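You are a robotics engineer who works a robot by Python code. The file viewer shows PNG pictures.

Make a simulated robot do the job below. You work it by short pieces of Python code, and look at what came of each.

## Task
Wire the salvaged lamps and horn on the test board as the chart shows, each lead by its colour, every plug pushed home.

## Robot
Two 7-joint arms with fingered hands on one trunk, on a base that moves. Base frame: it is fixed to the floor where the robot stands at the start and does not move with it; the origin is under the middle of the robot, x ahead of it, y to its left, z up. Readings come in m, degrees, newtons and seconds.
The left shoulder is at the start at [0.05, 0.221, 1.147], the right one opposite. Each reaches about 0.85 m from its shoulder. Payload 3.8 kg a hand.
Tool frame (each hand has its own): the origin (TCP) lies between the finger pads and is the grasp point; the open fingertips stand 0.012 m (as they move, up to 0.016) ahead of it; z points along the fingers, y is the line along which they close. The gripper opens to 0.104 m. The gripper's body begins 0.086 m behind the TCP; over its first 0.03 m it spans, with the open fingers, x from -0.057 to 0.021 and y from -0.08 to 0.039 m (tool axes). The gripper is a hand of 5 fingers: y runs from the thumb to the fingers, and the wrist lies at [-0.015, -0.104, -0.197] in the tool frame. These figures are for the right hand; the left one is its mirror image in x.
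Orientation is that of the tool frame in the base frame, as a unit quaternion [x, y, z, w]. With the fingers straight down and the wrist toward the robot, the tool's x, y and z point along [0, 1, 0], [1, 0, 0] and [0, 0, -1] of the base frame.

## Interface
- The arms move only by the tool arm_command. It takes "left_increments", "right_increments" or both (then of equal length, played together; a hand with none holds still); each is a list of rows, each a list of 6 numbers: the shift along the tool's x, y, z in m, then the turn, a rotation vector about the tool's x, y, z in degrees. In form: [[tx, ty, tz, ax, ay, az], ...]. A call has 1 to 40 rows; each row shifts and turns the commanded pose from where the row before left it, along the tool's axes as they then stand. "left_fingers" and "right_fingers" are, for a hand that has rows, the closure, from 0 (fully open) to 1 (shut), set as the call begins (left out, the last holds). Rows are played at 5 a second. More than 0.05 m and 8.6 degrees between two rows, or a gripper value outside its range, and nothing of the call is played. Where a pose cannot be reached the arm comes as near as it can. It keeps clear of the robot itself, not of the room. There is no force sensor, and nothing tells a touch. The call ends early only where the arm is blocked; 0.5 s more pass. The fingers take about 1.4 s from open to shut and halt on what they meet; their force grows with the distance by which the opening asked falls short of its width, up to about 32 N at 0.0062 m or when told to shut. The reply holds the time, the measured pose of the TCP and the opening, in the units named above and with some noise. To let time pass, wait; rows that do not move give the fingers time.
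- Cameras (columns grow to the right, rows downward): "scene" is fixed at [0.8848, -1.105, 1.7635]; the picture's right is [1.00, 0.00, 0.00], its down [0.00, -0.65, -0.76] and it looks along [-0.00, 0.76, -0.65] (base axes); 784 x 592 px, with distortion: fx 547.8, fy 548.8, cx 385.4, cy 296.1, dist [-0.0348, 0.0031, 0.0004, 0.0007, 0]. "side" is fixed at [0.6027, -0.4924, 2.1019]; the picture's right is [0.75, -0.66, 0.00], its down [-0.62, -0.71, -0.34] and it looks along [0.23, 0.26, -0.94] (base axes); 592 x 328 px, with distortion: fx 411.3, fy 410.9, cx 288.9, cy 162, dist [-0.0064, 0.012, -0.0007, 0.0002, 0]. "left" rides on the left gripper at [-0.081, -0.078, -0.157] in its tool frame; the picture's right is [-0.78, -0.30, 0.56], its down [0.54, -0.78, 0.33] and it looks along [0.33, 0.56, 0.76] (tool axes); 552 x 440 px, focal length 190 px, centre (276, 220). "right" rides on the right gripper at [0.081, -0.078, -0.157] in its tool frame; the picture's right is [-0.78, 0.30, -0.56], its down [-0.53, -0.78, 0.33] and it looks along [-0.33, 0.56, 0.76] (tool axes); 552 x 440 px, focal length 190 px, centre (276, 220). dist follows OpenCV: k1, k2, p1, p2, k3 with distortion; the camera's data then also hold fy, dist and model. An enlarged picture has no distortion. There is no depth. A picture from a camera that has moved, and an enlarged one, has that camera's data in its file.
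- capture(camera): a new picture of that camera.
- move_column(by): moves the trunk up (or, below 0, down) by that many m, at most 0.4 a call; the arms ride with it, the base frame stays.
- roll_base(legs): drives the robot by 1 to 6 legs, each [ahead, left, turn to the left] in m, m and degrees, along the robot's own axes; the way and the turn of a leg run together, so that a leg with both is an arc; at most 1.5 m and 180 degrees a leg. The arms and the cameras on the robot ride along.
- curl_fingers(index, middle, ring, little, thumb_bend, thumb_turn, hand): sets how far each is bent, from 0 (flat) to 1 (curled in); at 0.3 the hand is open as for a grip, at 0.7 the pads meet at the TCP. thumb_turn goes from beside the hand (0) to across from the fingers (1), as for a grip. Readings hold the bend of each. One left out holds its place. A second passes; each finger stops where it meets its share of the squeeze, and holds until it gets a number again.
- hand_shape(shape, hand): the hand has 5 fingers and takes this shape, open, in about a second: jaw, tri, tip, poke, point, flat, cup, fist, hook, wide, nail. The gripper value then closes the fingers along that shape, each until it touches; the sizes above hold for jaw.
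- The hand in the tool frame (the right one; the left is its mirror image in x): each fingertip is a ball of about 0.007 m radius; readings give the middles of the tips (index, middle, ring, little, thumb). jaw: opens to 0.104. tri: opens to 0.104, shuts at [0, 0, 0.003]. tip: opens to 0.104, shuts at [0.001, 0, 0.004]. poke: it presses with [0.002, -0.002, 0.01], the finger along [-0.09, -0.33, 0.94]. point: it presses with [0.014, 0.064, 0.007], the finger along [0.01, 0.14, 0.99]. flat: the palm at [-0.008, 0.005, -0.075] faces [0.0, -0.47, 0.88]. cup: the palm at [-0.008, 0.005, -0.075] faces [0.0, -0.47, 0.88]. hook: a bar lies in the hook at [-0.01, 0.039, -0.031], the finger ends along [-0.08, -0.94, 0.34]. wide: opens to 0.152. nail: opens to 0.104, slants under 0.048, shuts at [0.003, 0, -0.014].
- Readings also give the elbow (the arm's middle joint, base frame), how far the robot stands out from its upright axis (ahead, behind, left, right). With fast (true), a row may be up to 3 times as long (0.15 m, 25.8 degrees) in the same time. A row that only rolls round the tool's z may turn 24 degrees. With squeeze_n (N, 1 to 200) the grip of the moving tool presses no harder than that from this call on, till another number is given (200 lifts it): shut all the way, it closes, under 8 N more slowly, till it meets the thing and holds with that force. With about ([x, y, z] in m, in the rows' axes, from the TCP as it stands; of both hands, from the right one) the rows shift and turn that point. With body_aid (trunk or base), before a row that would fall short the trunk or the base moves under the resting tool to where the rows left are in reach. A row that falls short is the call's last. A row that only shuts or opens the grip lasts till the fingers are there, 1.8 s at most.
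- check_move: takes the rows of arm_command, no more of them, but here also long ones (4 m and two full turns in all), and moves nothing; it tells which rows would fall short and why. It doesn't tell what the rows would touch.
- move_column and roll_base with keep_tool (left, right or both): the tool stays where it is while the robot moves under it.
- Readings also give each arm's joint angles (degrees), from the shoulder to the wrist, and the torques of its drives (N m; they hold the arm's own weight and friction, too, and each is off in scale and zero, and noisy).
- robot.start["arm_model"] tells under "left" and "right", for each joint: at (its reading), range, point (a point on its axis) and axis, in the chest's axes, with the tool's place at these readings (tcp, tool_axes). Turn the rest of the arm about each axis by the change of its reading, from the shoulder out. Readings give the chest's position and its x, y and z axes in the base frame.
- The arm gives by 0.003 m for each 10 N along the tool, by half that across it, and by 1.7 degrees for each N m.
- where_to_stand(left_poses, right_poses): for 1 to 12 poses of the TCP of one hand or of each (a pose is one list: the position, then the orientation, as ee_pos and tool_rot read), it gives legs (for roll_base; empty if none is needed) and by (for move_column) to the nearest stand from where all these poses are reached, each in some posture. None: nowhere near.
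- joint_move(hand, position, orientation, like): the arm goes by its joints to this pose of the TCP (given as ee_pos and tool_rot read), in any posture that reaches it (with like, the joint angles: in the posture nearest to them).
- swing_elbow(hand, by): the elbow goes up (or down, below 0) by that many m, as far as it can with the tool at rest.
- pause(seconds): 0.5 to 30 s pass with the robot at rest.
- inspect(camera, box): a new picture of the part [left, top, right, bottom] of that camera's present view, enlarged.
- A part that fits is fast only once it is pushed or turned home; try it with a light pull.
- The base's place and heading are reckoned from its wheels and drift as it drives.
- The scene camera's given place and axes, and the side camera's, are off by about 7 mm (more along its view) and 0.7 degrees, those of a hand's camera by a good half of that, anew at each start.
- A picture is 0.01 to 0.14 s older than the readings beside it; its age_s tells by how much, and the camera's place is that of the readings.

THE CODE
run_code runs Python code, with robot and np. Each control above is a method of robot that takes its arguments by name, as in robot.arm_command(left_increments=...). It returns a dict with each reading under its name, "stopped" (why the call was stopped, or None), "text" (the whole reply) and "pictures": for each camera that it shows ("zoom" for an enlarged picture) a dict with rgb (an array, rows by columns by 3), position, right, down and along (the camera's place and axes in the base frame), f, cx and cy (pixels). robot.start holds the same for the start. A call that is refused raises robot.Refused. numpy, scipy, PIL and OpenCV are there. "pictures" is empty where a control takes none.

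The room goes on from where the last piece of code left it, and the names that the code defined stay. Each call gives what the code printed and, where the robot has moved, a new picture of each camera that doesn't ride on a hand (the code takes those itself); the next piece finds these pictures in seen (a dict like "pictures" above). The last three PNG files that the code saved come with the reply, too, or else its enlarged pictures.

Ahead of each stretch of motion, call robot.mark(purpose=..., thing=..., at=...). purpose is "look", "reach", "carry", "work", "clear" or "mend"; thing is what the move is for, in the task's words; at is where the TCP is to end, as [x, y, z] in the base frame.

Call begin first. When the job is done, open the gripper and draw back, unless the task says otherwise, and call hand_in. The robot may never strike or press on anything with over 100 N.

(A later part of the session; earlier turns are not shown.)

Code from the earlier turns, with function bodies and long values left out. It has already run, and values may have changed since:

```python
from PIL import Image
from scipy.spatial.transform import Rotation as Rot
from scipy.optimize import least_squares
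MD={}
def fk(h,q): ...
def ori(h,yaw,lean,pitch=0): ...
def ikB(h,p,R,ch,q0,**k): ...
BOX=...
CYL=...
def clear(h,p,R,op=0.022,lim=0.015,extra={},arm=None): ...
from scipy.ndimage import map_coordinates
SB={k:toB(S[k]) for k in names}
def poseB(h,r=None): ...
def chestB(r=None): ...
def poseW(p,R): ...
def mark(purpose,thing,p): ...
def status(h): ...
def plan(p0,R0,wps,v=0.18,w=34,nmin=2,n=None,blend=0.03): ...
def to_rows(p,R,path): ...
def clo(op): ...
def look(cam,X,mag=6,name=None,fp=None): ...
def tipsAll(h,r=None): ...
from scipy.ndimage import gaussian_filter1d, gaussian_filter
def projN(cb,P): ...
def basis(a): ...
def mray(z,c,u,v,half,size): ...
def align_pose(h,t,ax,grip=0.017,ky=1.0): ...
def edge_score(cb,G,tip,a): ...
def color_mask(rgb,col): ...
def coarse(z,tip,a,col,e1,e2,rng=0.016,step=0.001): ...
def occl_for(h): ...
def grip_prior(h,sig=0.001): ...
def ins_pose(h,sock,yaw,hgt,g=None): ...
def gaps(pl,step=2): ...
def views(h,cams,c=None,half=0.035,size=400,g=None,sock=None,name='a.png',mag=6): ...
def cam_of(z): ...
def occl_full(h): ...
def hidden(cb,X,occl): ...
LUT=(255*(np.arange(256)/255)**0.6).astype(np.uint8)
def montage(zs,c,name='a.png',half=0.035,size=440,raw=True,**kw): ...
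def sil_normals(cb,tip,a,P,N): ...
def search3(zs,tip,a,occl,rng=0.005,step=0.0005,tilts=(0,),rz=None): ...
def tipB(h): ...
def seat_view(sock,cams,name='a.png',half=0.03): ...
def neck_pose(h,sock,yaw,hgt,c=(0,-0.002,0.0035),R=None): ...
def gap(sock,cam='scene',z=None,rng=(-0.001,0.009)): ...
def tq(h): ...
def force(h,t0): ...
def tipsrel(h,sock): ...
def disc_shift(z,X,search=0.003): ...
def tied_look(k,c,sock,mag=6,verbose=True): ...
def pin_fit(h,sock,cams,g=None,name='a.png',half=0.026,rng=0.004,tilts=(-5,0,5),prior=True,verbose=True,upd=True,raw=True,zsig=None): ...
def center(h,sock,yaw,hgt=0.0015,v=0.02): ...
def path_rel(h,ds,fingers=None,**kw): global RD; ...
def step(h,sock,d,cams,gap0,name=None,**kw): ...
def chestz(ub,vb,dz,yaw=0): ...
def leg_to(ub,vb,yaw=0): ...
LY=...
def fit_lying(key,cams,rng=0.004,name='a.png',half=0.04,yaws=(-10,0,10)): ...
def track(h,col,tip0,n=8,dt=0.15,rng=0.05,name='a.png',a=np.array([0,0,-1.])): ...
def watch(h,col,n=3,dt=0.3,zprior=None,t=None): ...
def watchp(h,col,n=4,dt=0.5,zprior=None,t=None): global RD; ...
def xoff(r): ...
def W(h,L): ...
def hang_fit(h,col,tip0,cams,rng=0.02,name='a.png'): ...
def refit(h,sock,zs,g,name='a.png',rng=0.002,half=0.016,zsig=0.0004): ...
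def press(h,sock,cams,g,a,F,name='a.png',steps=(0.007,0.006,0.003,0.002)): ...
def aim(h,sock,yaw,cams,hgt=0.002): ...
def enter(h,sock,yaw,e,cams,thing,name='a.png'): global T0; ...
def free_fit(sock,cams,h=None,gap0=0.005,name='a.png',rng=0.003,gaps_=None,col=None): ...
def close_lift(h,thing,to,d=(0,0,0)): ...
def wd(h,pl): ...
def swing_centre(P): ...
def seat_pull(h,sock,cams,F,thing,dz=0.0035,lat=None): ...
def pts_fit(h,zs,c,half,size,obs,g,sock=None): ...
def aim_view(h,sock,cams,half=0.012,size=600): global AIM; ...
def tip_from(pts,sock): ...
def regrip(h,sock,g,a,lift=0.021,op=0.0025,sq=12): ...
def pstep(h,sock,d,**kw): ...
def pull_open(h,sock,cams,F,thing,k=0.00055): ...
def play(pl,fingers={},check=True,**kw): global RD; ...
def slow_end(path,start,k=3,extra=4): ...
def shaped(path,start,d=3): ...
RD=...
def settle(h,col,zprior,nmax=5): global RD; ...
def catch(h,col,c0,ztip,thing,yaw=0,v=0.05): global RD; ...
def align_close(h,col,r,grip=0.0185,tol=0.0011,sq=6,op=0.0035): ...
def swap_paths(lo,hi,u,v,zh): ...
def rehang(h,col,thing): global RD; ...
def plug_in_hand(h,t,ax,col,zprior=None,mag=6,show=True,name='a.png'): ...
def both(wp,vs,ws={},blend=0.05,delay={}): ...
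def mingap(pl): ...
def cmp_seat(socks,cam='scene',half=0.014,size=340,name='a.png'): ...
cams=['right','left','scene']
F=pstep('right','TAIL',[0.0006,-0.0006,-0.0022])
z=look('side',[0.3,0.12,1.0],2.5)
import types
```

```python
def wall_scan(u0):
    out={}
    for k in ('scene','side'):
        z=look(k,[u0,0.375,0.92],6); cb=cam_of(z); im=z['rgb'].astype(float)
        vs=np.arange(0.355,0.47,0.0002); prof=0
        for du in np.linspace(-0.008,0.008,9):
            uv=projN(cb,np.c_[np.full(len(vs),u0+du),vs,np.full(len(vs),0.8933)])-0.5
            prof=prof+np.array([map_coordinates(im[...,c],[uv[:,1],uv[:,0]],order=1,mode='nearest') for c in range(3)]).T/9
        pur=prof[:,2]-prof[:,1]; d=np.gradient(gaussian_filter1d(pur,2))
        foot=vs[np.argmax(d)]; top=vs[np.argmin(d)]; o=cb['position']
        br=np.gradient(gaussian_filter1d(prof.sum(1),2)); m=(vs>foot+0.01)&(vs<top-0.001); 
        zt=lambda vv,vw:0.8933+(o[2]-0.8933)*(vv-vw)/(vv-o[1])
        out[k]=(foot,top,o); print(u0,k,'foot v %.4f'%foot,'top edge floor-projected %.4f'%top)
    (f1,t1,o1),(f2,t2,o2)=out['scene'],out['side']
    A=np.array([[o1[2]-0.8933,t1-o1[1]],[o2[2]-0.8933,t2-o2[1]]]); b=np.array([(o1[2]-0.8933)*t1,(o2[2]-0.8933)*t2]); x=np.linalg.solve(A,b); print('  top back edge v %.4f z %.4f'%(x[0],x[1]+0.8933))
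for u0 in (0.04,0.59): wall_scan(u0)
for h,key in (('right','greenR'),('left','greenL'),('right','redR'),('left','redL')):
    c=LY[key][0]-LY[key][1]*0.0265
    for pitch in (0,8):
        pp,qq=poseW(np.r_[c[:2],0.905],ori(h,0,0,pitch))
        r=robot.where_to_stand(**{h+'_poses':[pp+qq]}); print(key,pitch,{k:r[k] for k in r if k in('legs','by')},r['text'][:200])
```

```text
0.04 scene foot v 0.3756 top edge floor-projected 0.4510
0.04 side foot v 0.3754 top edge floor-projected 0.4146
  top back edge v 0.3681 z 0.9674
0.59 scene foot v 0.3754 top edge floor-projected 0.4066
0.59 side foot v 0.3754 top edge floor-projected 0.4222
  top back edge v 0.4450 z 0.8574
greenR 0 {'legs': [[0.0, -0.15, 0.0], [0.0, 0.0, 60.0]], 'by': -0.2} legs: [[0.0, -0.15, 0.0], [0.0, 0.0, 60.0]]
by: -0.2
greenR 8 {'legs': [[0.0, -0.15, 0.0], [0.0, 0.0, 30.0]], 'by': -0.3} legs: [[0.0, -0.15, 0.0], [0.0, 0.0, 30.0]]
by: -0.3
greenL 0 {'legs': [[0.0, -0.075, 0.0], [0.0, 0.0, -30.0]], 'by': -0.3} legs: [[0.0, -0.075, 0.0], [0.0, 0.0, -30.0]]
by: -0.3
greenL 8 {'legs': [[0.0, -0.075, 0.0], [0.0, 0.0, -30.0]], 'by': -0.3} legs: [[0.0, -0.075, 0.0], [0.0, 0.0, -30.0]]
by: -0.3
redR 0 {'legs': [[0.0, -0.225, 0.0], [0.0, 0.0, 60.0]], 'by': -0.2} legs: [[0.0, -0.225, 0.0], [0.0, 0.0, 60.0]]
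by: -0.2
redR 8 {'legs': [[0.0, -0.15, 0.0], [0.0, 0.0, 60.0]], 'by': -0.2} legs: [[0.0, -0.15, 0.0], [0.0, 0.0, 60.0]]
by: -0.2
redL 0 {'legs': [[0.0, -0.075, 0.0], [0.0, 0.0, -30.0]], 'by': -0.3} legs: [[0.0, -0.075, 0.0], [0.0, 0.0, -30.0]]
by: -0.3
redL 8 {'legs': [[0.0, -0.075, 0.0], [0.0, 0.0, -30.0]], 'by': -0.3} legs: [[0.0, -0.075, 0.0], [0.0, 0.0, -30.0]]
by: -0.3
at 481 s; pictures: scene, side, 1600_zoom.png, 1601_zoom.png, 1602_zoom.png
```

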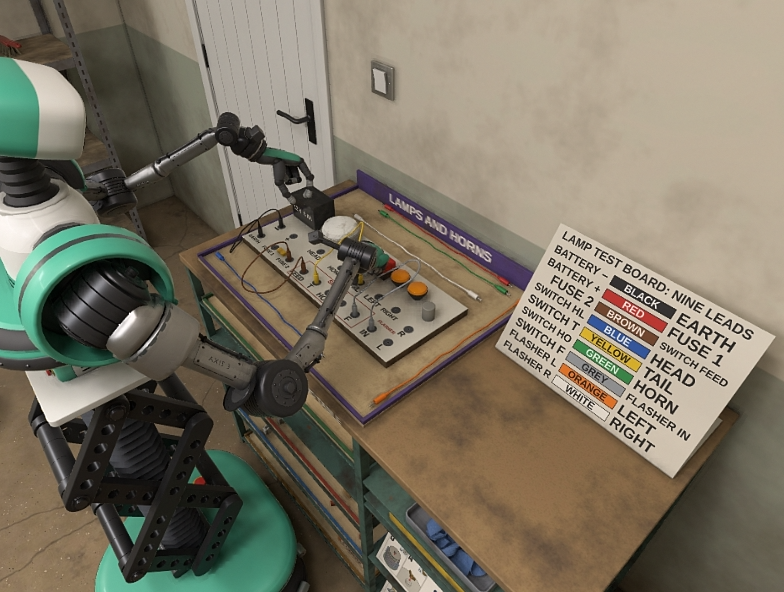

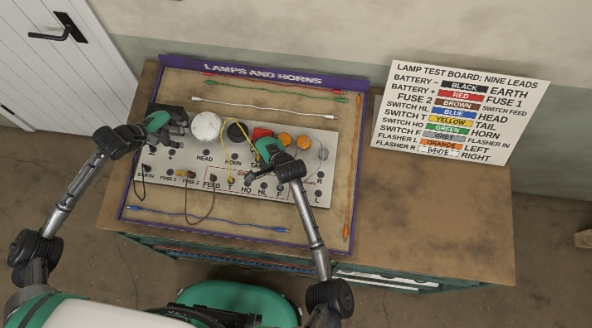

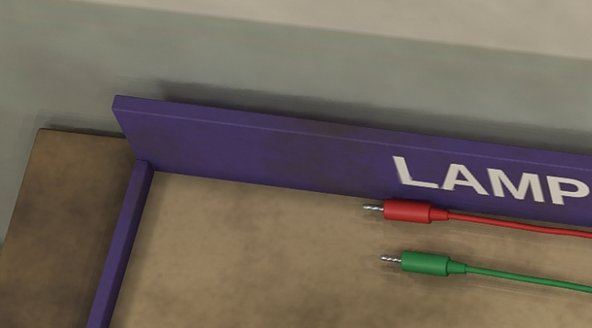

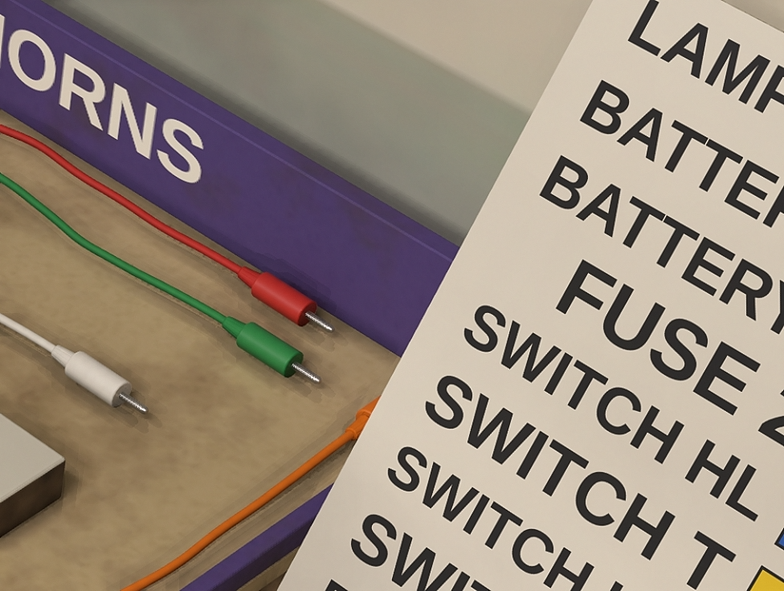

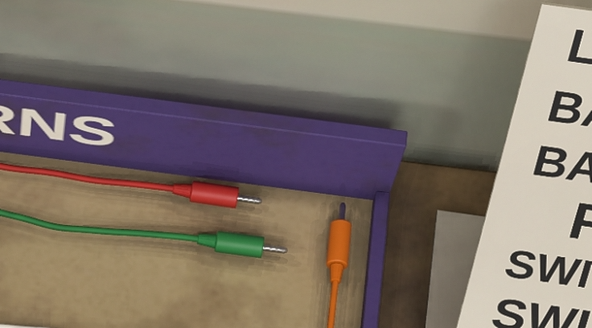

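```python
BOX['wall']=([-0.06,0.3754,0.8],[0.641,0.383,0.958])
UB,VB=0.2617,-0.489
for s_ in ('EARTH','BAT-','FUSE2','FEED','F','IN','T','TAIL'): CYL['plug'+s_]=(SB[s_][0],SB[s_][1],0.006,0.951)
print(MD['right']['rng'].T, chestz(UB,VB,0.125)[0], chestB()[0])
def sim(h,poses,chs,q,op=0.02,every=3,lim=0.03,skip=('greyloop','yellowloop')):
    q=np.array(q,float)
    for i,((p,R),ch) in enumerate(zip(poses,chs)):
        q,ep,er,P=ikB(h,p,R,ch,q,it=25,center=0.05)
        if i%every==0 or i==len(poses)-1:
            print(h[0],i,p.round(3),q.round(0),'err %.3f'%ep,'d %.3f'%np.linalg.norm(P[5]-P[1]),'elb',P[3].round(2),[c for c in clear(h,p,R,op,lim=lim,arm=P) if c[2] not in skip and not c[1].endswith('tip')][:3])
    return q
def colsim(h,p,R,d0,d1,q,n=6,**k):
    ds=np.linspace(d0,d1,n+1)[1:]; return sim(h,[(p+[0,0,d-d0],R) for d in ds],[chestz(UB,VB,d) for d in ds],q,**k)
DZ=-0.135
pr0,Rr0=poseB('right'); pl0,Rl0=poseB('left')
wpR=[(pr0+[0.006,0.003,0.045],Rr0),(np.array([0.372,0.10,1.10]),ori('right',20,8,0)),(np.array([0.47,0.16,1.235]),ori('right',8,2,10)),(np.array([0.555,0.21,1.30]),ori('right',0,0,18))]
wpL=[(np.array([0.135,0.06,1.25]),ori('left',0,-18,15)),(np.array([0.14,0.07,1.42]),ori('left',0,-10,35))]
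plA=both({'left':wpL,'right':wpR},{'left':0.16,'right':0.16},blend=0.06); print(len(plA['left'])); mingap(plA)
chH=chestB()
qR=sim('right',plA['right'],[chH]*40,RD['right_joint angles'],every=5); qL=sim('left',plA['left'],[chH]*40,RD['left_joint angles'],every=5)
qR=colsim('right',*plA['right'][-1],0.125,DZ,qR); qL=colsim('left',*plA['left'][-1],0.125,DZ,qL)
p1=plA['right'][-1][0]+[0,0,DZ-0.125]; Rp=ori('right',0,0,7.5); cG=LY['greenR'][0]-LY['greenR'][1]*0.0265
pth=plan(p1,plA['right'][-1][1],[(np.r_[cG[0]-0.002,0.315,0.965],Rp),(np.r_[cG[0]-0.002,0.331,0.925],Rp),(np.r_[cG[0]-0.002,0.331,0.905],Rp)],v=0.08,w=20,blend=0.03)
qR2=sim('right',pth,[chestz(UB,VB,DZ)]*40,qR,every=2)
```

```text
[[ -66.  -23. -147.    2. -164. -115. -172.]
 [ 170.  147.  147.  144.  164.  115.  172.]] [ 0.2617 -0.5092  1.2807] [ 0.2617 -0.5092  1.2817]
17
min gap 0.151 dist [0.24, 0.25, 0.27, 0.29, 0.33, 0.37, 0.41, 0.44, 0.45]
r 0 [0.333 0.077 0.941] [ 35.  23. -32.  86.  47. -60.   3.] err 0.000 d 0.494 elb [ 0.58 -0.3   1.06] [(2, 'idx', 'plugTAIL'), (12, 'th', 'plugTAIL'), (13, 'ring', 'tail')]
r 5 [0.367 0.097 1.079] [ 58.  28. -45.  92.  41. -81.  20.] err 0.000 d 0.473 elb [ 0.6  -0.24  1.15] []
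r 10 [0.452 0.149 1.211] [ 79.  37. -53.  83.  52. -78.  24.] err 0.000 d 0.503 elb [ 0.64 -0.23  1.25] []
r 15 [0.551 0.208 1.297] [ 90.  38. -54.  66.  54. -69.  20.] err 0.000 d 0.553 elb [ 0.65 -0.23  1.29] []
r 16 [0.555 0.21  1.3  ] [ 91.  38. -54.  65.  54. -69.  19.] err 0.000 d 0.555 elb [ 0.65 -0.23  1.29] []
l 0 [0.134 0.056 1.081] [ 42.  40. -31. 106.  50. -74.  47.] err 0.000 d 0.419 elb [-0.13 -0.3   1.12] []
l 5 [0.135 0.06  1.231] [ 66.  46. -41. 112.  53. -78.  54.] err 0.000 d 0.398 elb [-0.15 -0.26  1.2 ] []
l 10 [0.139 0.069 1.397] [ 94.  45. -54. 108.  50. -78.  56.] err 0.000 d 0.415 elb [-0.15 -0.25  1.31] []
l 15 [0.14 0.07 1.42] [103.  46. -62. 106.  52. -75.  58.] err 0.000 d 0.420 elb [-0.15 -0.25  1.34] []
l 16 [0.14 0.07 1.42] [103.  47. -63. 106.  52. -75.  58.] err 0.000 d 0.420 elb [-0.15 -0.26  1.34] []
r 0 [0.555 0.21  1.257] [ 93.  41. -54.  69.  55. -70.  21.] err 0.000 d 0.546 elb [ 0.66 -0.22  1.25] []
r 3 [0.555 0.21  1.127] [100.  47. -54.  80.  57. -74.  25.] err 0.000 d 0.514 elb [ 0.68 -0.2   1.1 ] []
r 5 [0.555 0.21  1.04 ] [109.  52. -53.  88.  59. -78.  29.] err 0.000 d 0.487 elb [ 0.7  -0.19  1.  ] []
l 0 [0.14  0.07  1.377] [107.  47. -63. 108.  53. -76.  59.] err 0.000 d 0.414 elb [-0.16 -0.25  1.29] []
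l 3 [0.14  0.07  1.247] [118.  50. -62. 113.  57. -80.  61.] err 0.000 d 0.391 elb [-0.17 -0.22  1.16] []
l 5 [0.14 0.07 1.16] [129.  51. -60. 117.  61. -84.  63.] err 0.000 d 0.375 elb [-0.17 -0.2   1.07] []
r 0 [0.555 0.212 1.038] [110.  52. -55.  88.  60. -77.  29.] err 0.000 d 0.489 elb [ 0.7  -0.19  1.01] []
r 2 [0.556 0.23  1.026] [111.  50. -58.  82.  61. -76.  27.] err 0.000 d 0.506 elb [ 0.69 -0.18  1.01] []
r 4 [0.558 0.256 1.007] [112.  46. -61.  74.  61. -74.  24.] err 0.000 d 0.533 elb [ 0.67 -0.16  1.01] []
r 6 [0.559 0.282 0.989] [113.  40. -62.  63.  62. -72.  19.] err 0.000 d 0.560 elb [ 0.65 -0.14  1.02] []
r 8 [0.56  0.307 0.97 ] [114.  33. -63.  50.  62. -70.  13.] err 0.000 d 0.588 elb [ 0.62 -0.13  1.02] []
r 10 [0.561 0.324 0.944] [113.  29. -63.  42.  62. -67.  10.] err 0.000 d 0.600 elb [ 0.6  -0.12  1.02] [(18, 'mid', 'wall'), (23, 'idx', 'wall'), (26, 'ring', 'wall')]
r 12 [0.561 0.331 0.916] [110.  29. -62.  41.  61. -64.  10.] err 0.000 d 0.601 elb [ 0.6  -0.11  1.  ] [(2, 'mid', 'wall'), (11, 'idx', 'wall'), (11, 'ring', 'wall')]
r 14 [0.561 0.331 0.905] [108.  29. -62.  42.  61. -64.  10.] err 0.000 d 0.600 elb [ 0.6  -0.11  1.  ] [(2, 'mid', 'wall'), (10, 'idx', 'wall'), (11, 'ring', 'wall')]
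at 481 s; pictures: none, as the robot has not moved
```

```python
p0=np.r_[cG[0]-0.002,0.331,0.935]
wpU=W('right',[((0.535,0.32,1.0),(10,10,9)),((0.41,0.305,1.095),(48,42,13)),((0.27,0.29,1.16),(88,68,15))])
pthU=plan(p0,Rp,wpU,v=0.14,w=34,blend=0.06); print(len(pthU))
q3=sim('right',pthU,[chestz(UB,VB,DZ)]*60,qR2,every=3,op=0.012,lim=0.05)
q4=colsim('right',*pthU[-1],DZ,0.125,q3,every=1,op=0.012)
```

```text
18
r 0 [0.559 0.33  0.939] [112.  27. -61.  39.  61. -66.   8.] err 0.000 d 0.605 elb [ 0.59 -0.11  1.02] [(10, 'mid', 'wall'), (18, 'idx', 'wall'), (19, 'ring', 'wall')]
r 3 [0.532 0.321 0.997] [117.  26. -62.  44.  59. -70.   1.] err 0.000 d 0.598 elb [ 0.59 -0.11  1.04] []
r 6 [0.477 0.313 1.044] [118.  27. -63.  56.  57. -68.  -7.] err 0.000 d 0.576 elb [ 0.59 -0.12  1.04] []
r 9 [0.418 0.306 1.088] [119.  25. -62.  63.  56. -65. -19.] err 0.000 d 0.561 elb [ 0.58 -0.11  1.05] []
r 12 [0.351 0.299 1.122] [116.  24. -58.  69.  58. -55. -32.] err 0.000 d 0.546 elb [ 0.58 -0.11  1.04] []
r 15 [0.285 0.292 1.153] [114.  21. -54.  68.  67. -46. -52.] err 0.000 d 0.547 elb [ 0.56 -0.1   1.03] []
r 17 [0.27 0.29 1.16] [113.  19. -53.  67.  69. -45. -59.] err 0.000 d 0.550 elb [ 0.56 -0.1   1.03] []
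r 0 [0.27  0.29  1.203] [110.  17. -53.  61.  72. -43. -64.] err 0.000 d 0.564 elb [ 0.54 -0.12  1.08] []
r 1 [0.27  0.29  1.247] [107.  14. -53.  55.  75. -41. -69.] err 0.000 d 0.577 elb [ 0.53 -0.13  1.13] []
r 2 [0.27 0.29 1.29] [104.  11. -53.  48.  78. -40. -75.] err 0.000 d 0.591 elb [ 0.52 -0.15  1.19] []
r 3 [0.27  0.29  1.333] [103.   8. -52.  42.  81. -39. -80.] err 0.000 d 0.600 elb [ 0.5  -0.16  1.24] []
r 4 [0.27  0.29  1.377] [102.   5. -51.  35.  84. -39. -86.] err 0.000 d 0.609 elb [ 0.49 -0.17  1.29] []
r 5 [0.27 0.29 1.42] [102.   1. -49.  25.  88. -39. -95.] err 0.000 d 0.618 elb [ 0.46 -0.19  1.35] []
at 481 s; pictures: none, as the robot has not moved
```

```python
mark('reach','green lead plug',np.r_[cG[0]-0.002,0.331,0.905])
print(play(plA)); status('left'); status('right')
```

```text
True
left p [0.1428 0.0724 1.4212] q [81.2, 30.1, -32.7, 105.9, 35.6, -89.5, 42.5] elb [-0.091 -0.206  1.257] op 0.03 tips [-0.0093, 0.0214, 0.0043] [0.0002, -0.0219, 0.003] stop None
right p [0.5563 0.2098 1.301 ] q [78.8, 25.7, -23.5, 65.1, 32.1, -79.4, 8.0] elb [ 0.601 -0.203  1.248] op 0.0284 tips [0.0094, 0.0211, 0.0042] [-0.0005, -0.022, 0.0029] stop None
at 485 s; pictures: scene, side
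```

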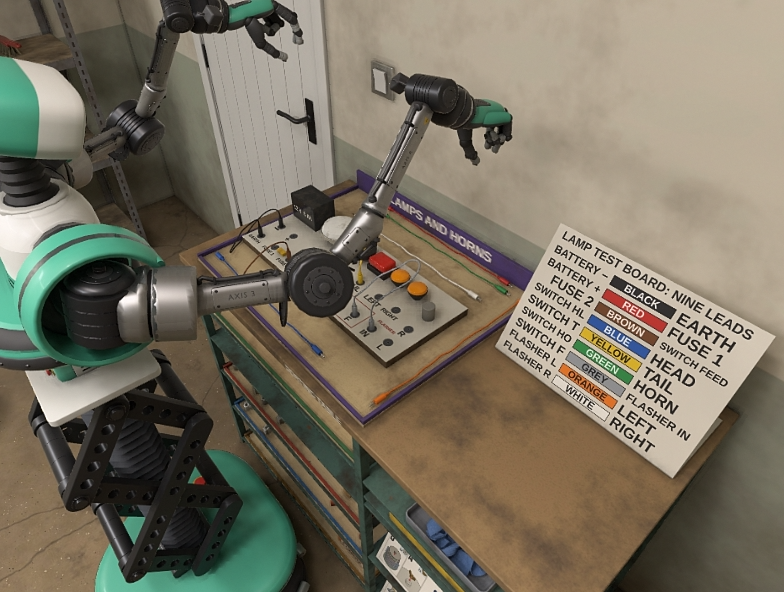

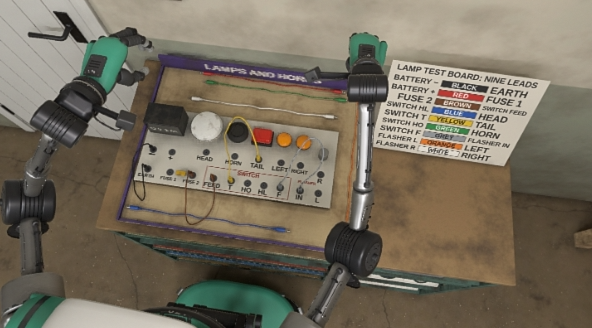

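```python
def ik3(h,p,R,ch,q0,q3):
    c,Rc=ch; pc=Rc.T@(np.array(p)-c); Rt=Rc.T@R; idx=[0,1,3,4,5,6]
    def f(x):
        q=np.insert(x,2,q3); pp,RR,P,A=fk(h,q); return np.r_[pp-pc,0.3*Rot.from_matrix(RR@Rt.T).as_rotvec()]
    s=least_squares(f,np.array(q0,float)[idx]); q=np.insert(s.x,2,q3); P=fk(h,q)[2]
    return q,np.linalg.norm(s.fun),(Rc@P.T).T+c
for h in('right','left'):
    p,R=poseB(h); q=RD[h+'_joint angles']
    for d in (0.125,0,-0.07,DZ):
        for q3 in (q[2],-15,-50):
            qq,e,P=ik3(h,p+[0,0,d-0.125],R,chestz(UB,VB,d),q,q3); print(h,d,q3,qq.round(0),'%.3f'%e,'elb',P[3].round(3))
for q3 in(0,-20,-40):
    qq,e,P=ik3('right',np.r_[cG[0]-0.002,0.331,0.905],Rp,chestz(UB,VB,DZ),qR2,q3); print('pick',q3,qq.round(0),'%.3f'%e,'elb',P[3].round(3),[c for c in clear('right',np.r_[cG[0]-0.002,0.331,0.905],Rp,0.02,lim=0.05,arm=P) if c[1] in('fore','upper')])
```

```text
right 0.125 -23.5 [ 79.  26. -24.  65.  32. -79.   8.] 0.000 elb [ 0.6   -0.202  1.247]
right 0.125 -15 [ 77.  21. -15.  65.  25. -82.   4.] 0.000 elb [ 0.58  -0.196  1.237]
right 0.125 -50 [ 89.  37. -50.  65.  52. -71.  18.] 0.000 elb [ 0.642 -0.223  1.287]
right 0 -23.5 [ 82.  30. -24.  75.  35. -84.  11.] 0.000 elb [ 0.619 -0.183  1.103]
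right 0 -15 [ 80.  24. -15.  75.  27. -87.   7.] 0.000 elb [ 0.596 -0.174  1.091]
right 0 -50 [ 94.  43. -50.  75.  53. -74.  22.] 0.000 elb [ 0.665 -0.209  1.151]
right -0.07 -23.5 [ 87.  34. -24.  82.  37. -88.  14.] 0.000 elb [ 0.635 -0.164  1.02 ]
right -0.07 -15 [ 84.  27. -15.  82.  30. -91.   9.] 0.000 elb [ 0.61  -0.153  1.005]
right -0.07 -50 [100.  47. -50.  82.  55. -77.  25.] 0.000 elb [ 0.682 -0.195  1.071]
right -0.135 -23.5 [ 92.  37. -24.  88.  40. -91.  17.] 0.000 elb [ 0.65  -0.146  0.944]
right -0.135 -15 [ 89.  30. -15.  88.  33. -95.  12.] 0.000 elb [ 0.623 -0.132  0.927]
right -0.135 -50 [106.  51. -50.  88.  58. -80.  27.] 0.000 elb [ 0.696 -0.181  0.998]
left 0.125 -32.7 [ 81.  29. -33. 105.  35. -90.  42.] 0.000 elb [-0.088 -0.207  1.257]
left 0.125 -15 [ 72.   9. -15. 105.  17. -98.  25.] 0.000 elb [ 0.001 -0.187  1.209]
left 0.125 -50 [ 94.  41. -50. 105.  46. -81.  53.] 0.000 elb [-0.133 -0.234  1.306]
left 0 -32.7 [ 89.  32. -33. 110.  38. -93.  45.] 0.000 elb [-0.099 -0.181  1.132]
left 0 -15 [  79.   10.  -15.  110.   18. -103.   26.] 0.000 elb [-0.003 -0.157  1.08 ]
left 0 -50 [102.  43. -50. 110.  49. -84.  55.] 0.000 elb [-0.143 -0.213  1.182]
left -0.07 -32.7 [ 97.  33. -33. 114.  41. -97.  48.] 0.000 elb [-0.106 -0.157  1.063]
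left -0.07 -15 [  87.   11.  -15.  114.   19. -108.   28.] 0.000 elb [-0.006 -0.127  1.009]
left -0.07 -50 [111.  45. -50. 114.  52. -87.  57.] 0.000 elb [-0.15  -0.193  1.113]
left -0.135 -32.7 [ 106.   34.  -33.  116.   45. -101.   50.] 0.000 elb [-0.112 -0.132  1.   ]
left -0.135 -15 [  95.   11.  -15.  116.   21. -113.   30.] 0.000 elb [-0.008 -0.097  0.946]
left -0.135 -50 [120.  47. -50. 116.  56. -89.  59.] 0.000 elb [-0.156 -0.173  1.048]
pick 0 [ 96.  10.   0.  42.   8. -75.  -7.] 0.000 elb [ 0.532 -0.096  0.952] [(-25, 'fore', 'greyloop'), (3, 'upper', 'rimF'), (4, 'fore', 'tray'), (4, 'upper', 'tray'), (6, 'fore', 'board'), (12, 'fore', 'table'), (12, 'upper', 'table'), (13, 'upper', 'board'), (25, 'fore', 'rimF'), (29, 'fore', 'plugIN'), (43, 'fore', 'flash'), (47, 'fore', 'chart')]
pick -20 [ 98.  18. -20.  42.  26. -73.  -0.] 0.000 elb [ 0.561 -0.101  0.959] [(-12, 'fore', 'greyloop'), (8, 'upper', 'rimF'), (11, 'fore', 'tray'), (11, 'upper', 'tray'), (13, 'fore', 'board'), (19, 'fore', 'table'), (19, 'upper', 'table'), (22, 'upper', 'board'), (26, 'fore', 'rimF'), (37, 'fore', 'rimR'), (37, 'upper', 'rimR'), (47, 'fore', 'chart')]
pick -40 [102.  24. -40.  42.  43. -69.   6.] 0.000 elb [ 0.585 -0.108  0.975] [(-2, 'fore', 'greyloop'), (21, 'upper', 'rimF'), (27, 'fore', 'tray'), (27, 'upper', 'tray'), (29, 'fore', 'board'), (33, 'fore', 'rimR'), (33, 'upper', 'rimR'), (34, 'fore', 'rimF'), (35, 'fore', 'table'), (35, 'upper', 'table'), (39, 'upper', 'board'), (47, 'fore', 'chart')]
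at 485 s; pictures: none, as the robot has not moved
```

```python
DZ=-0.09; Rp=ori('right',0,0,8.5)
for q3 in(0,-20):
    qq,e,P=ik3('right',np.r_[cG[0]-0.002,0.331,0.905],Rp,chestz(UB,VB,DZ),qR2,q3); print('pick',q3,qq.round(0),'%.3f'%e,'elb',P[3].round(3),np.linalg.norm(P[5]-P[1]).round(3))
RD=robot.move_column(by=-0.215); print(RD['stopped'],chestB()[0],chestz(UB,VB,DZ)[0]); status('left'); status('right')
```

```text
pick 0 [ 91.   9.   0.  34.   9. -65.  -8.] 0.000 elb [ 0.53  -0.116  1.   ] 0.61
pick -20 [ 92.  16. -20.  34.  26. -63.  -2.] 0.000 elb [ 0.551 -0.12   1.005] 0.61
None [ 0.2625 -0.4418  1.0567] [ 0.2617 -0.4413  1.0537]
left p [0.1417 0.0689 1.2073] q [91.8, 20.5, -20.5, 115.7, 29.3, -106.6, 37.1] elb [-0.05  -0.125  1.008] op 0.03 tips [-0.0093, 0.0214, 0.0043] [0.0002, -0.0219, 0.003] stop None
right p [0.5536 0.2077 1.0891] q [84.8, 26.0, -12.9, 84.5, 28.2, -93.4, 8.7] elb [ 0.608 -0.148  0.978] op 0.0284 tips [0.0094, 0.0211, 0.0042] [-0.0005, -0.022, 0.0029] stop None
at 488 s; pictures: scene, side
```

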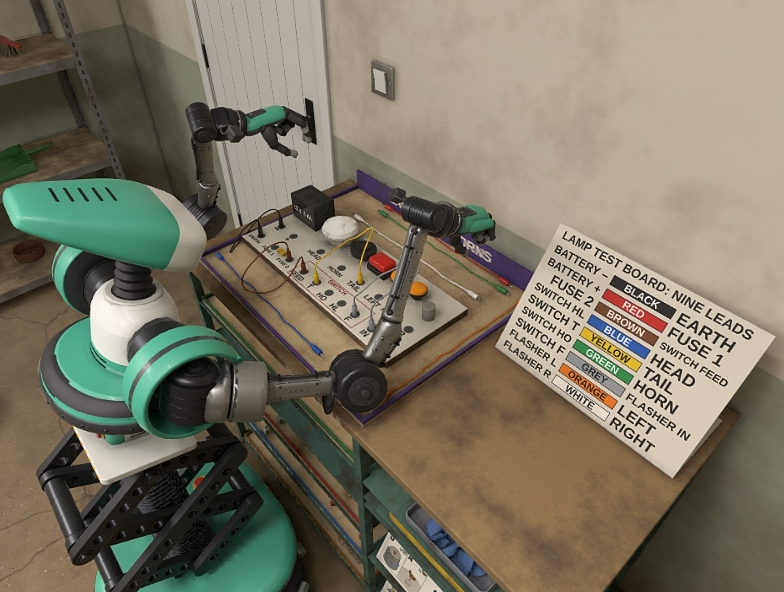

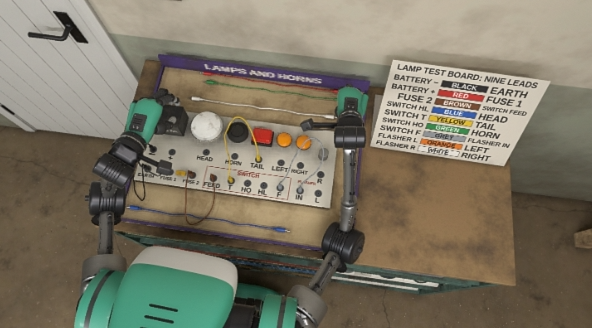

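```python
def elbow_check(h,pth,q3s=(0,-13),every=2,op=0.02):
    ch=chestB()
    for q3 in q3s:
        q=RD[h+'_joint angles']; out=[]
        for p,R in pth[::every]+[pth[-1]]:
            q,e,P=ik3(h,p,R,ch,q,q3); cl=[c for c in clear(h,p,R,op,lim=0.2,arm=P) if c[1] in('fore','upper') and 'loop' not in c[2]]
            out.append((round(P[3][2],3),cl[0][0] if cl else None,round(float(np.linalg.norm(P[5]-P[1])),3)))
        print(q3,out)
hov=np.r_[cG[0]-0.002,0.3305,0.927]
wp=[(np.r_[0.558,0.285,1.04],ori('right',0,0,13)),(hov+[0,-0.004,0.035],Rp),(hov,Rp)]
pth=plan(*poseB('right'),wp,v=0.10,w=20,blend=0.04); pth=slow_end(pth,poseB('right'),k=2,extra=2); print(len(pth)); elbow_check('right',pth)
print([clear('right',*x,0.02,lim=0.012) for x in pth[-5:]])
print(robot.check_move(right_increments=to_rows(*poseB('right'),pth))['text'][:200])
```

```text
15
0 [(np.float64(0.968), 17, 0.503), (np.float64(0.976), 26, 0.525), (np.float64(0.995), 46, 0.56), (np.float64(1.009), 59, 0.584), (np.float64(1.022), 48, 0.603), (np.float64(1.024), 47, 0.612), (np.float64(1.019), 47, 0.612), (np.float64(1.018), 47, 0.612), (np.float64(1.018), 47, 0.612)]
-13 [(np.float64(0.98), 25, 0.503), (np.float64(0.986), 31, 0.525), (np.float64(1.001), 49, 0.56), (np.float64(1.013), 62, 0.584), (np.float64(1.025), 48, 0.603), (np.float64(1.026), 47, 0.612), (np.float64(1.021), 47, 0.612), (np.float64(1.02), 47, 0.612), (np.float64(1.02), 47, 0.612)]
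[[], [(7, 'mid', 'wall')], [(5, 'mid', 'wall')], [(4, 'mid', 'wall')], [(3, 'mid', 'wall')]]
every row is in reach
right fingertips at the last pose, as now bent (base frame): [[1.177, -0.105, 0.92], [1.189, -0.119, 0.92], [1.171, -0.155, 0.974], [1.177, -0.165, 0.981], [1.15, -0.139, 0.915]]
at 488 s; pictures: scene, side
```

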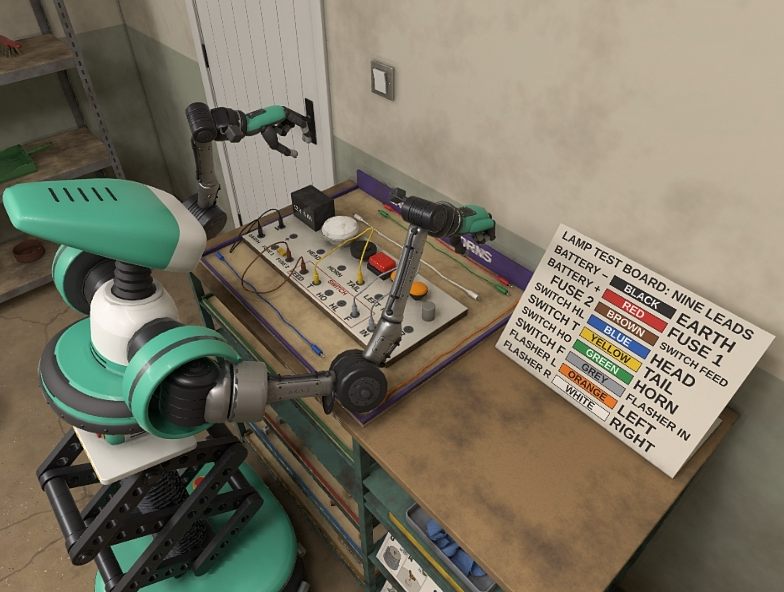

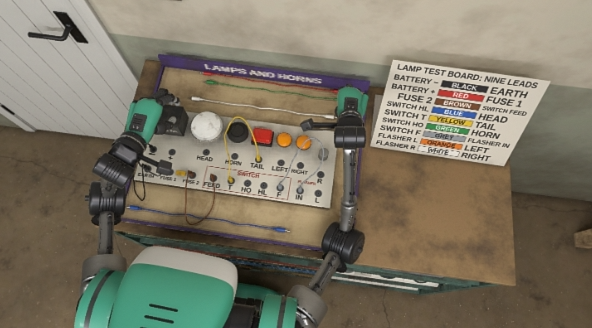

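```python
print(play({'right':pth},fingers={'right':clo(0.020)})); status('right')
T=np.array(tipsAll('right')); print(T[[0,1,4]].round(4))
tipG,aG=fit_lying('greenR',['right'],name=None,rng=0.005); tipRr,aRr=fit_lying('redR',['right'],name=None,rng=0.005)
c=cG+[0,0.008,0.015]; zs=[look(k,c,6 if k!='right' else 4) for k in('right','scene','side')]
montage(zs,c,half=0.05,size=460,plugs=[(tipG,aG),(tipRr,aRr)],balls=[T[0],T[1],T[4]])
```

```text
True
right p [0.5612 0.3316 0.9229] q [94.0, 14.8, -18.4, 33.6, 24.9, -64.5, -3.0] elb [ 0.55  -0.118  1.015] op 0.0186 tips [0.0096, 0.017, 0.0046] [0.0005, -0.0174, 0.003] stop None
[[0.5516 0.3491 0.9209]
 [0.5705 0.349  0.922 ]
 [0.5607 0.3148 0.9173]]
fit n [34] inl 0.93
greenR tip [0.5896 0.3339 0.8962] axis [ 1.    -0.002 -0.   ] yaw -0.1 centre [0.5632 0.334  0.8962]
fit n [40] inl 0.94
redR tip [0.5719 0.3616 0.898 ] axis [ 1.    -0.025  0.007] yaw -1.5 centre [0.5454 0.3623 0.8978]
at 492 s; pictures: scene, side, a.png
```

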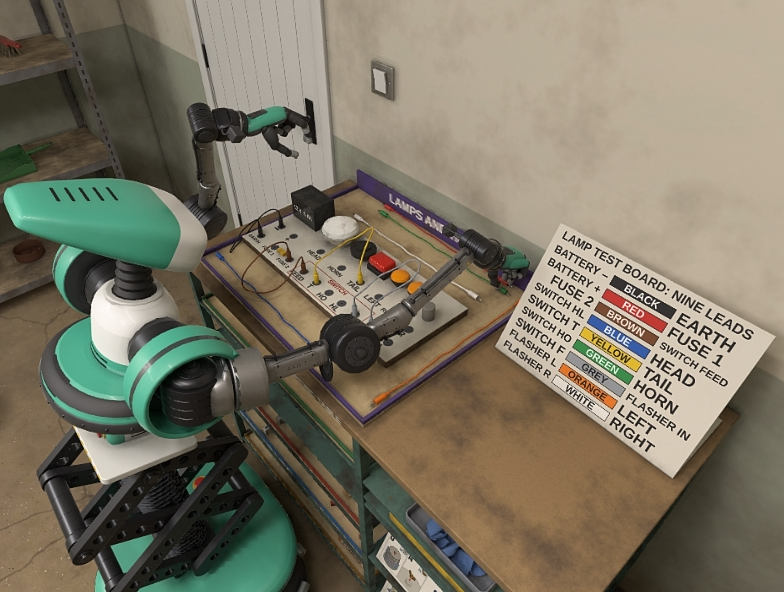

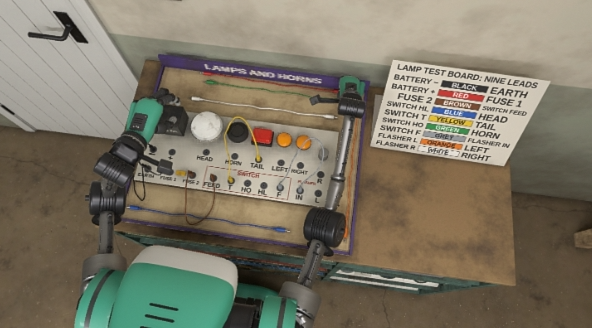

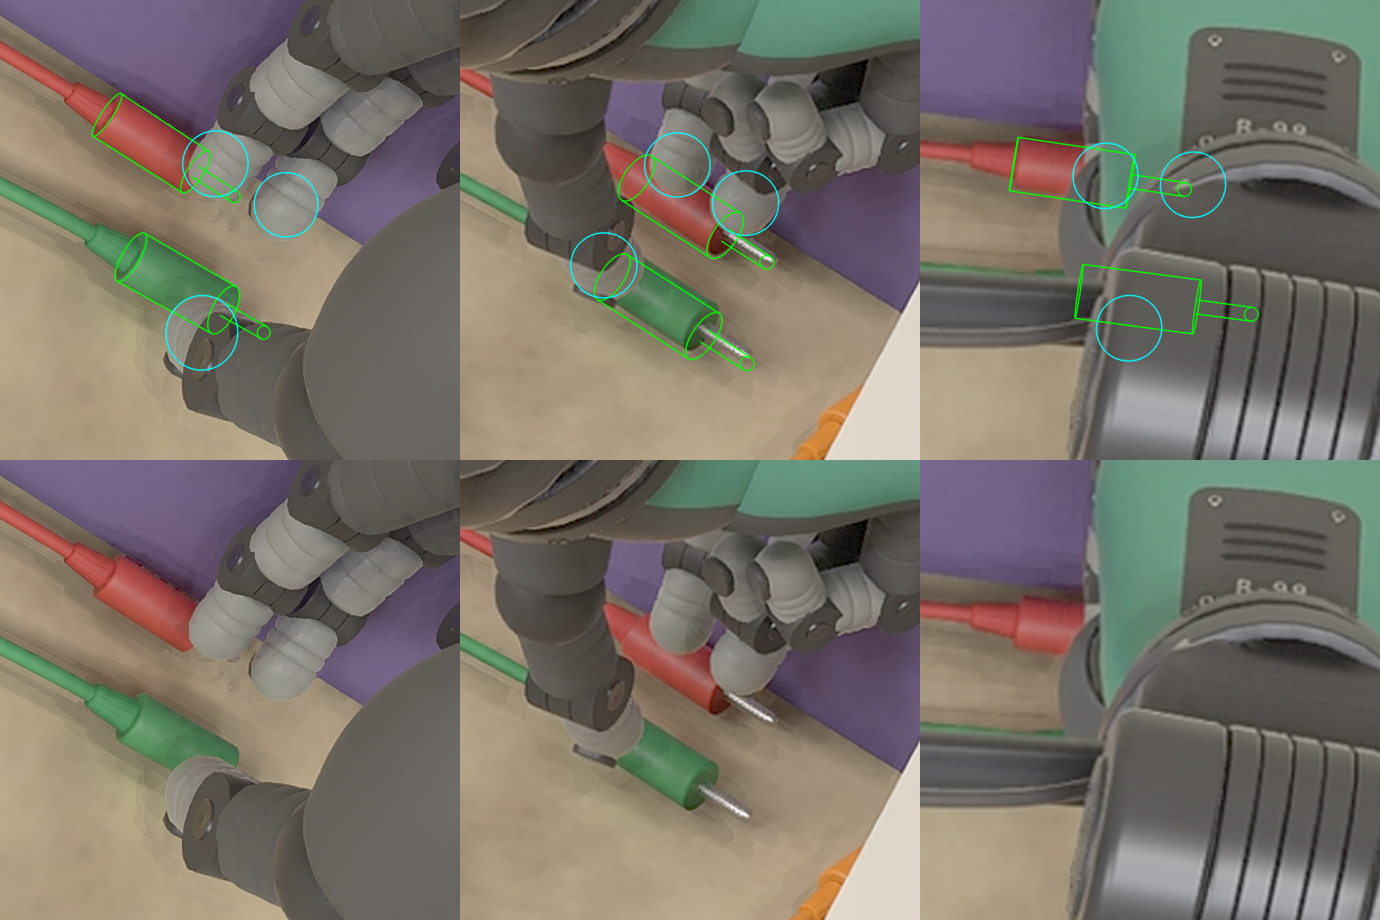

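```python
def rel_rows(h,d,rv,fr):
    """shift d (board axes) and turn rv (tool axes, deg) of the commanded pose, in the shares fr"""
    p,R=poseB(h); rows=[]; Rc=R.copy()
    for f in fr:
        fd,ft=(f,f) if np.isscalar(f) else f
        rows.append([float(x) for x in np.r_[Rc.T@(np.array(d)*fd),np.array(rv)*ft]]); Rc=Rc@Rot.from_rotvec(np.array(rv)*ft,degrees=True).as_matrix()
    return rows
p,R=poseB('right'); rv=Rot.from_matrix(R.T@ori('right',0,0,6)).as_rotvec(degrees=True); print(rv.round(2))
T0=tq('right'); d=np.array([0.0002,-0.0021,-0.0178])
r1=rel_rows('right',d*[1,1,0.35],rv,[0.5,0.5]); R1=R@Rot.from_rotvec(rv,degrees=True).as_matrix()
r2=[[float(x) for x in np.r_[R1.T@np.array([0,0,d[2]*f]),0,0,0]] for f in(0.27,0.22,0.16)]
RD=robot.arm_command(right_increments=r1+r2); status('right'); T=np.array(tipsAll('right')); print(T[[0,1,4]].round(4),force('right',T0).round(1))
c=cG+[0,0.005,0.005]; zs=[look(k,c,6 if k!='right' else 4) for k in('right','scene')]
montage(zs,c,half=0.04,size=500,plugs=[LY['greenR'],LY['redR']],balls=[T[0],T[1],T[4]])
```

```text
[ 2.73 -0.05  0.07]
right p [0.563  0.3303 0.9194] q [95.2, 14.0, -18.7, 29.9, 24.5, -62.9, -3.6] elb [ 0.548 -0.115  1.023] op 0.0194 tips [0.0096, 0.017, 0.0046] [0.0005, -0.0174, 0.003] stop None
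[[0.5535 0.3478 0.9172]
 [0.5711 0.3476 0.9185]
 [0.5625 0.3136 0.9139]] [ 2.1 -6.  15.1]
at 493 s; pictures: scene, side, a.png
```

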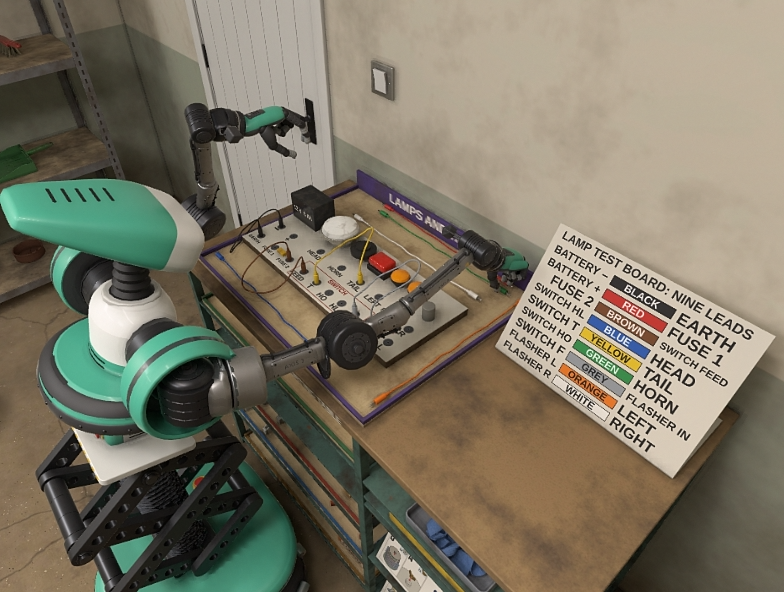

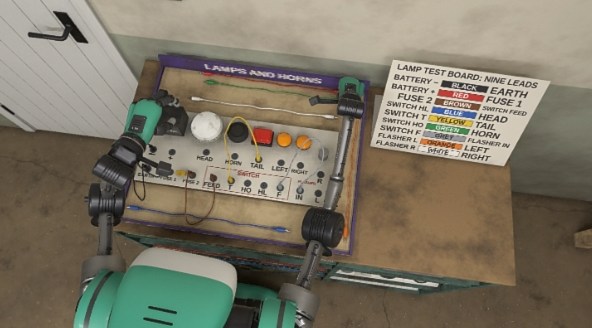

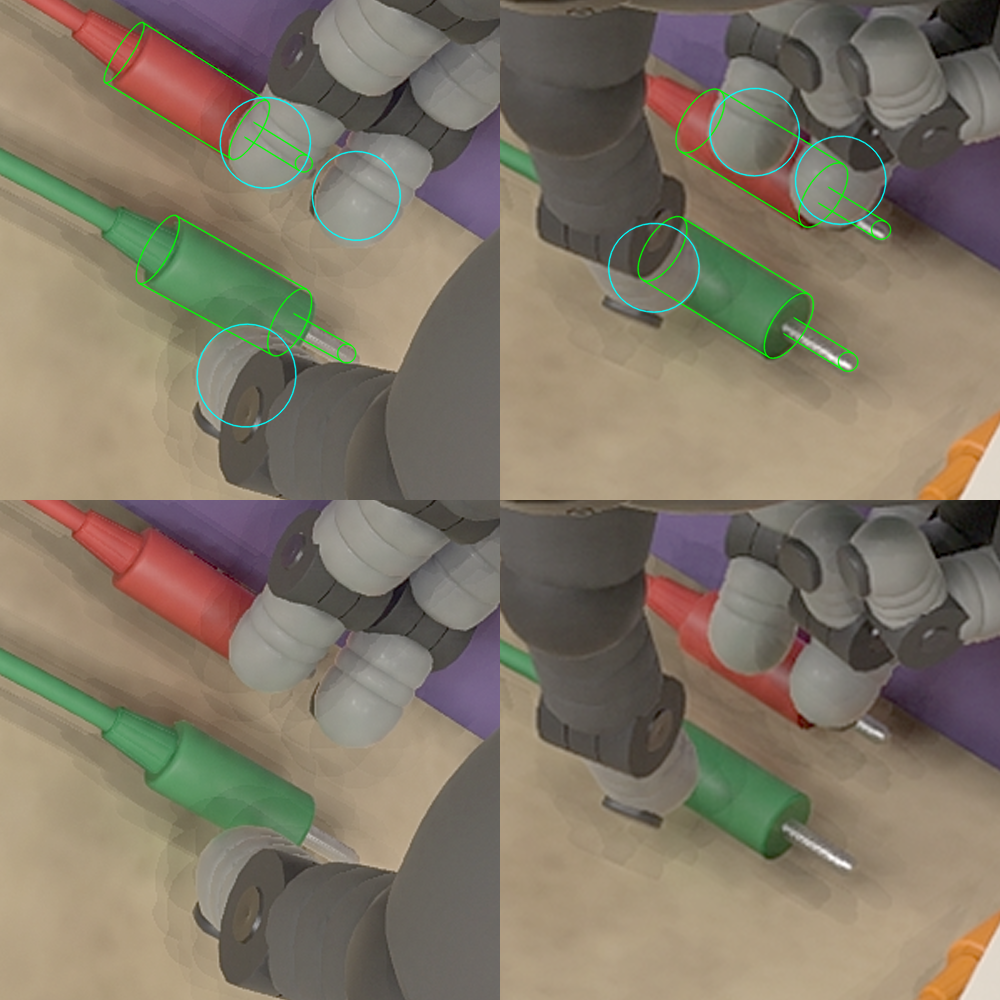

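```python
print(RD['right_fingertips'],RD['text'][-600:])
c=np.array([0.575,0.365,0.95]); zs=[look(k,c,6 if k!='right' else 2.5) for k in('scene','left','side','right')]
montage(zs[:2],c,half=0.06,size=700,raw=False); montage(zs[2:],c,name='b.png',half=0.07,size=700,raw=False)
```

```text
[[0.0096, 0.017, 0.0046], [-0.008, 0.017, 0.0034], [-0.0248, -0.0077, -0.0543], [-0.0357, -0.0074, -0.0617], [0.0005, -0.0174, 0.003]] [-0.008, 0.017, 0.0034], [-0.0248, -0.0077, -0.0543], [-0.0357, -0.0074, -0.0617], [0.0005, -0.0174, 0.003]]
right_joint angles: [95.2, 14.0, -18.7, 29.9, 24.5, -62.9, -3.6]
right_joint torques: [9.2, -1.18, 0.12, 1.39, 0.11, 0.07, 0.08]
right_elbow: [0.8139, -0.3994, 1.0205]
right joints allow a turn about the tool's z of: [30.0, 0.0]
trunk travel left (down, up): [-0.135, 0.322]
robot x, y, heading: [0.343, -0.416, 39.5]
stands out: [0.871, 0.38, 0.383, 0.359]
chest position: [0.3775, -0.389, 1.0533]
chest axes: [[0.7458, 0.6115, -0.2641], [-0.6342, 0.7732, -0.0007], [0.2038, 0.168, 0.9645]]
at 493 s; pictures: a.png, b.png
```

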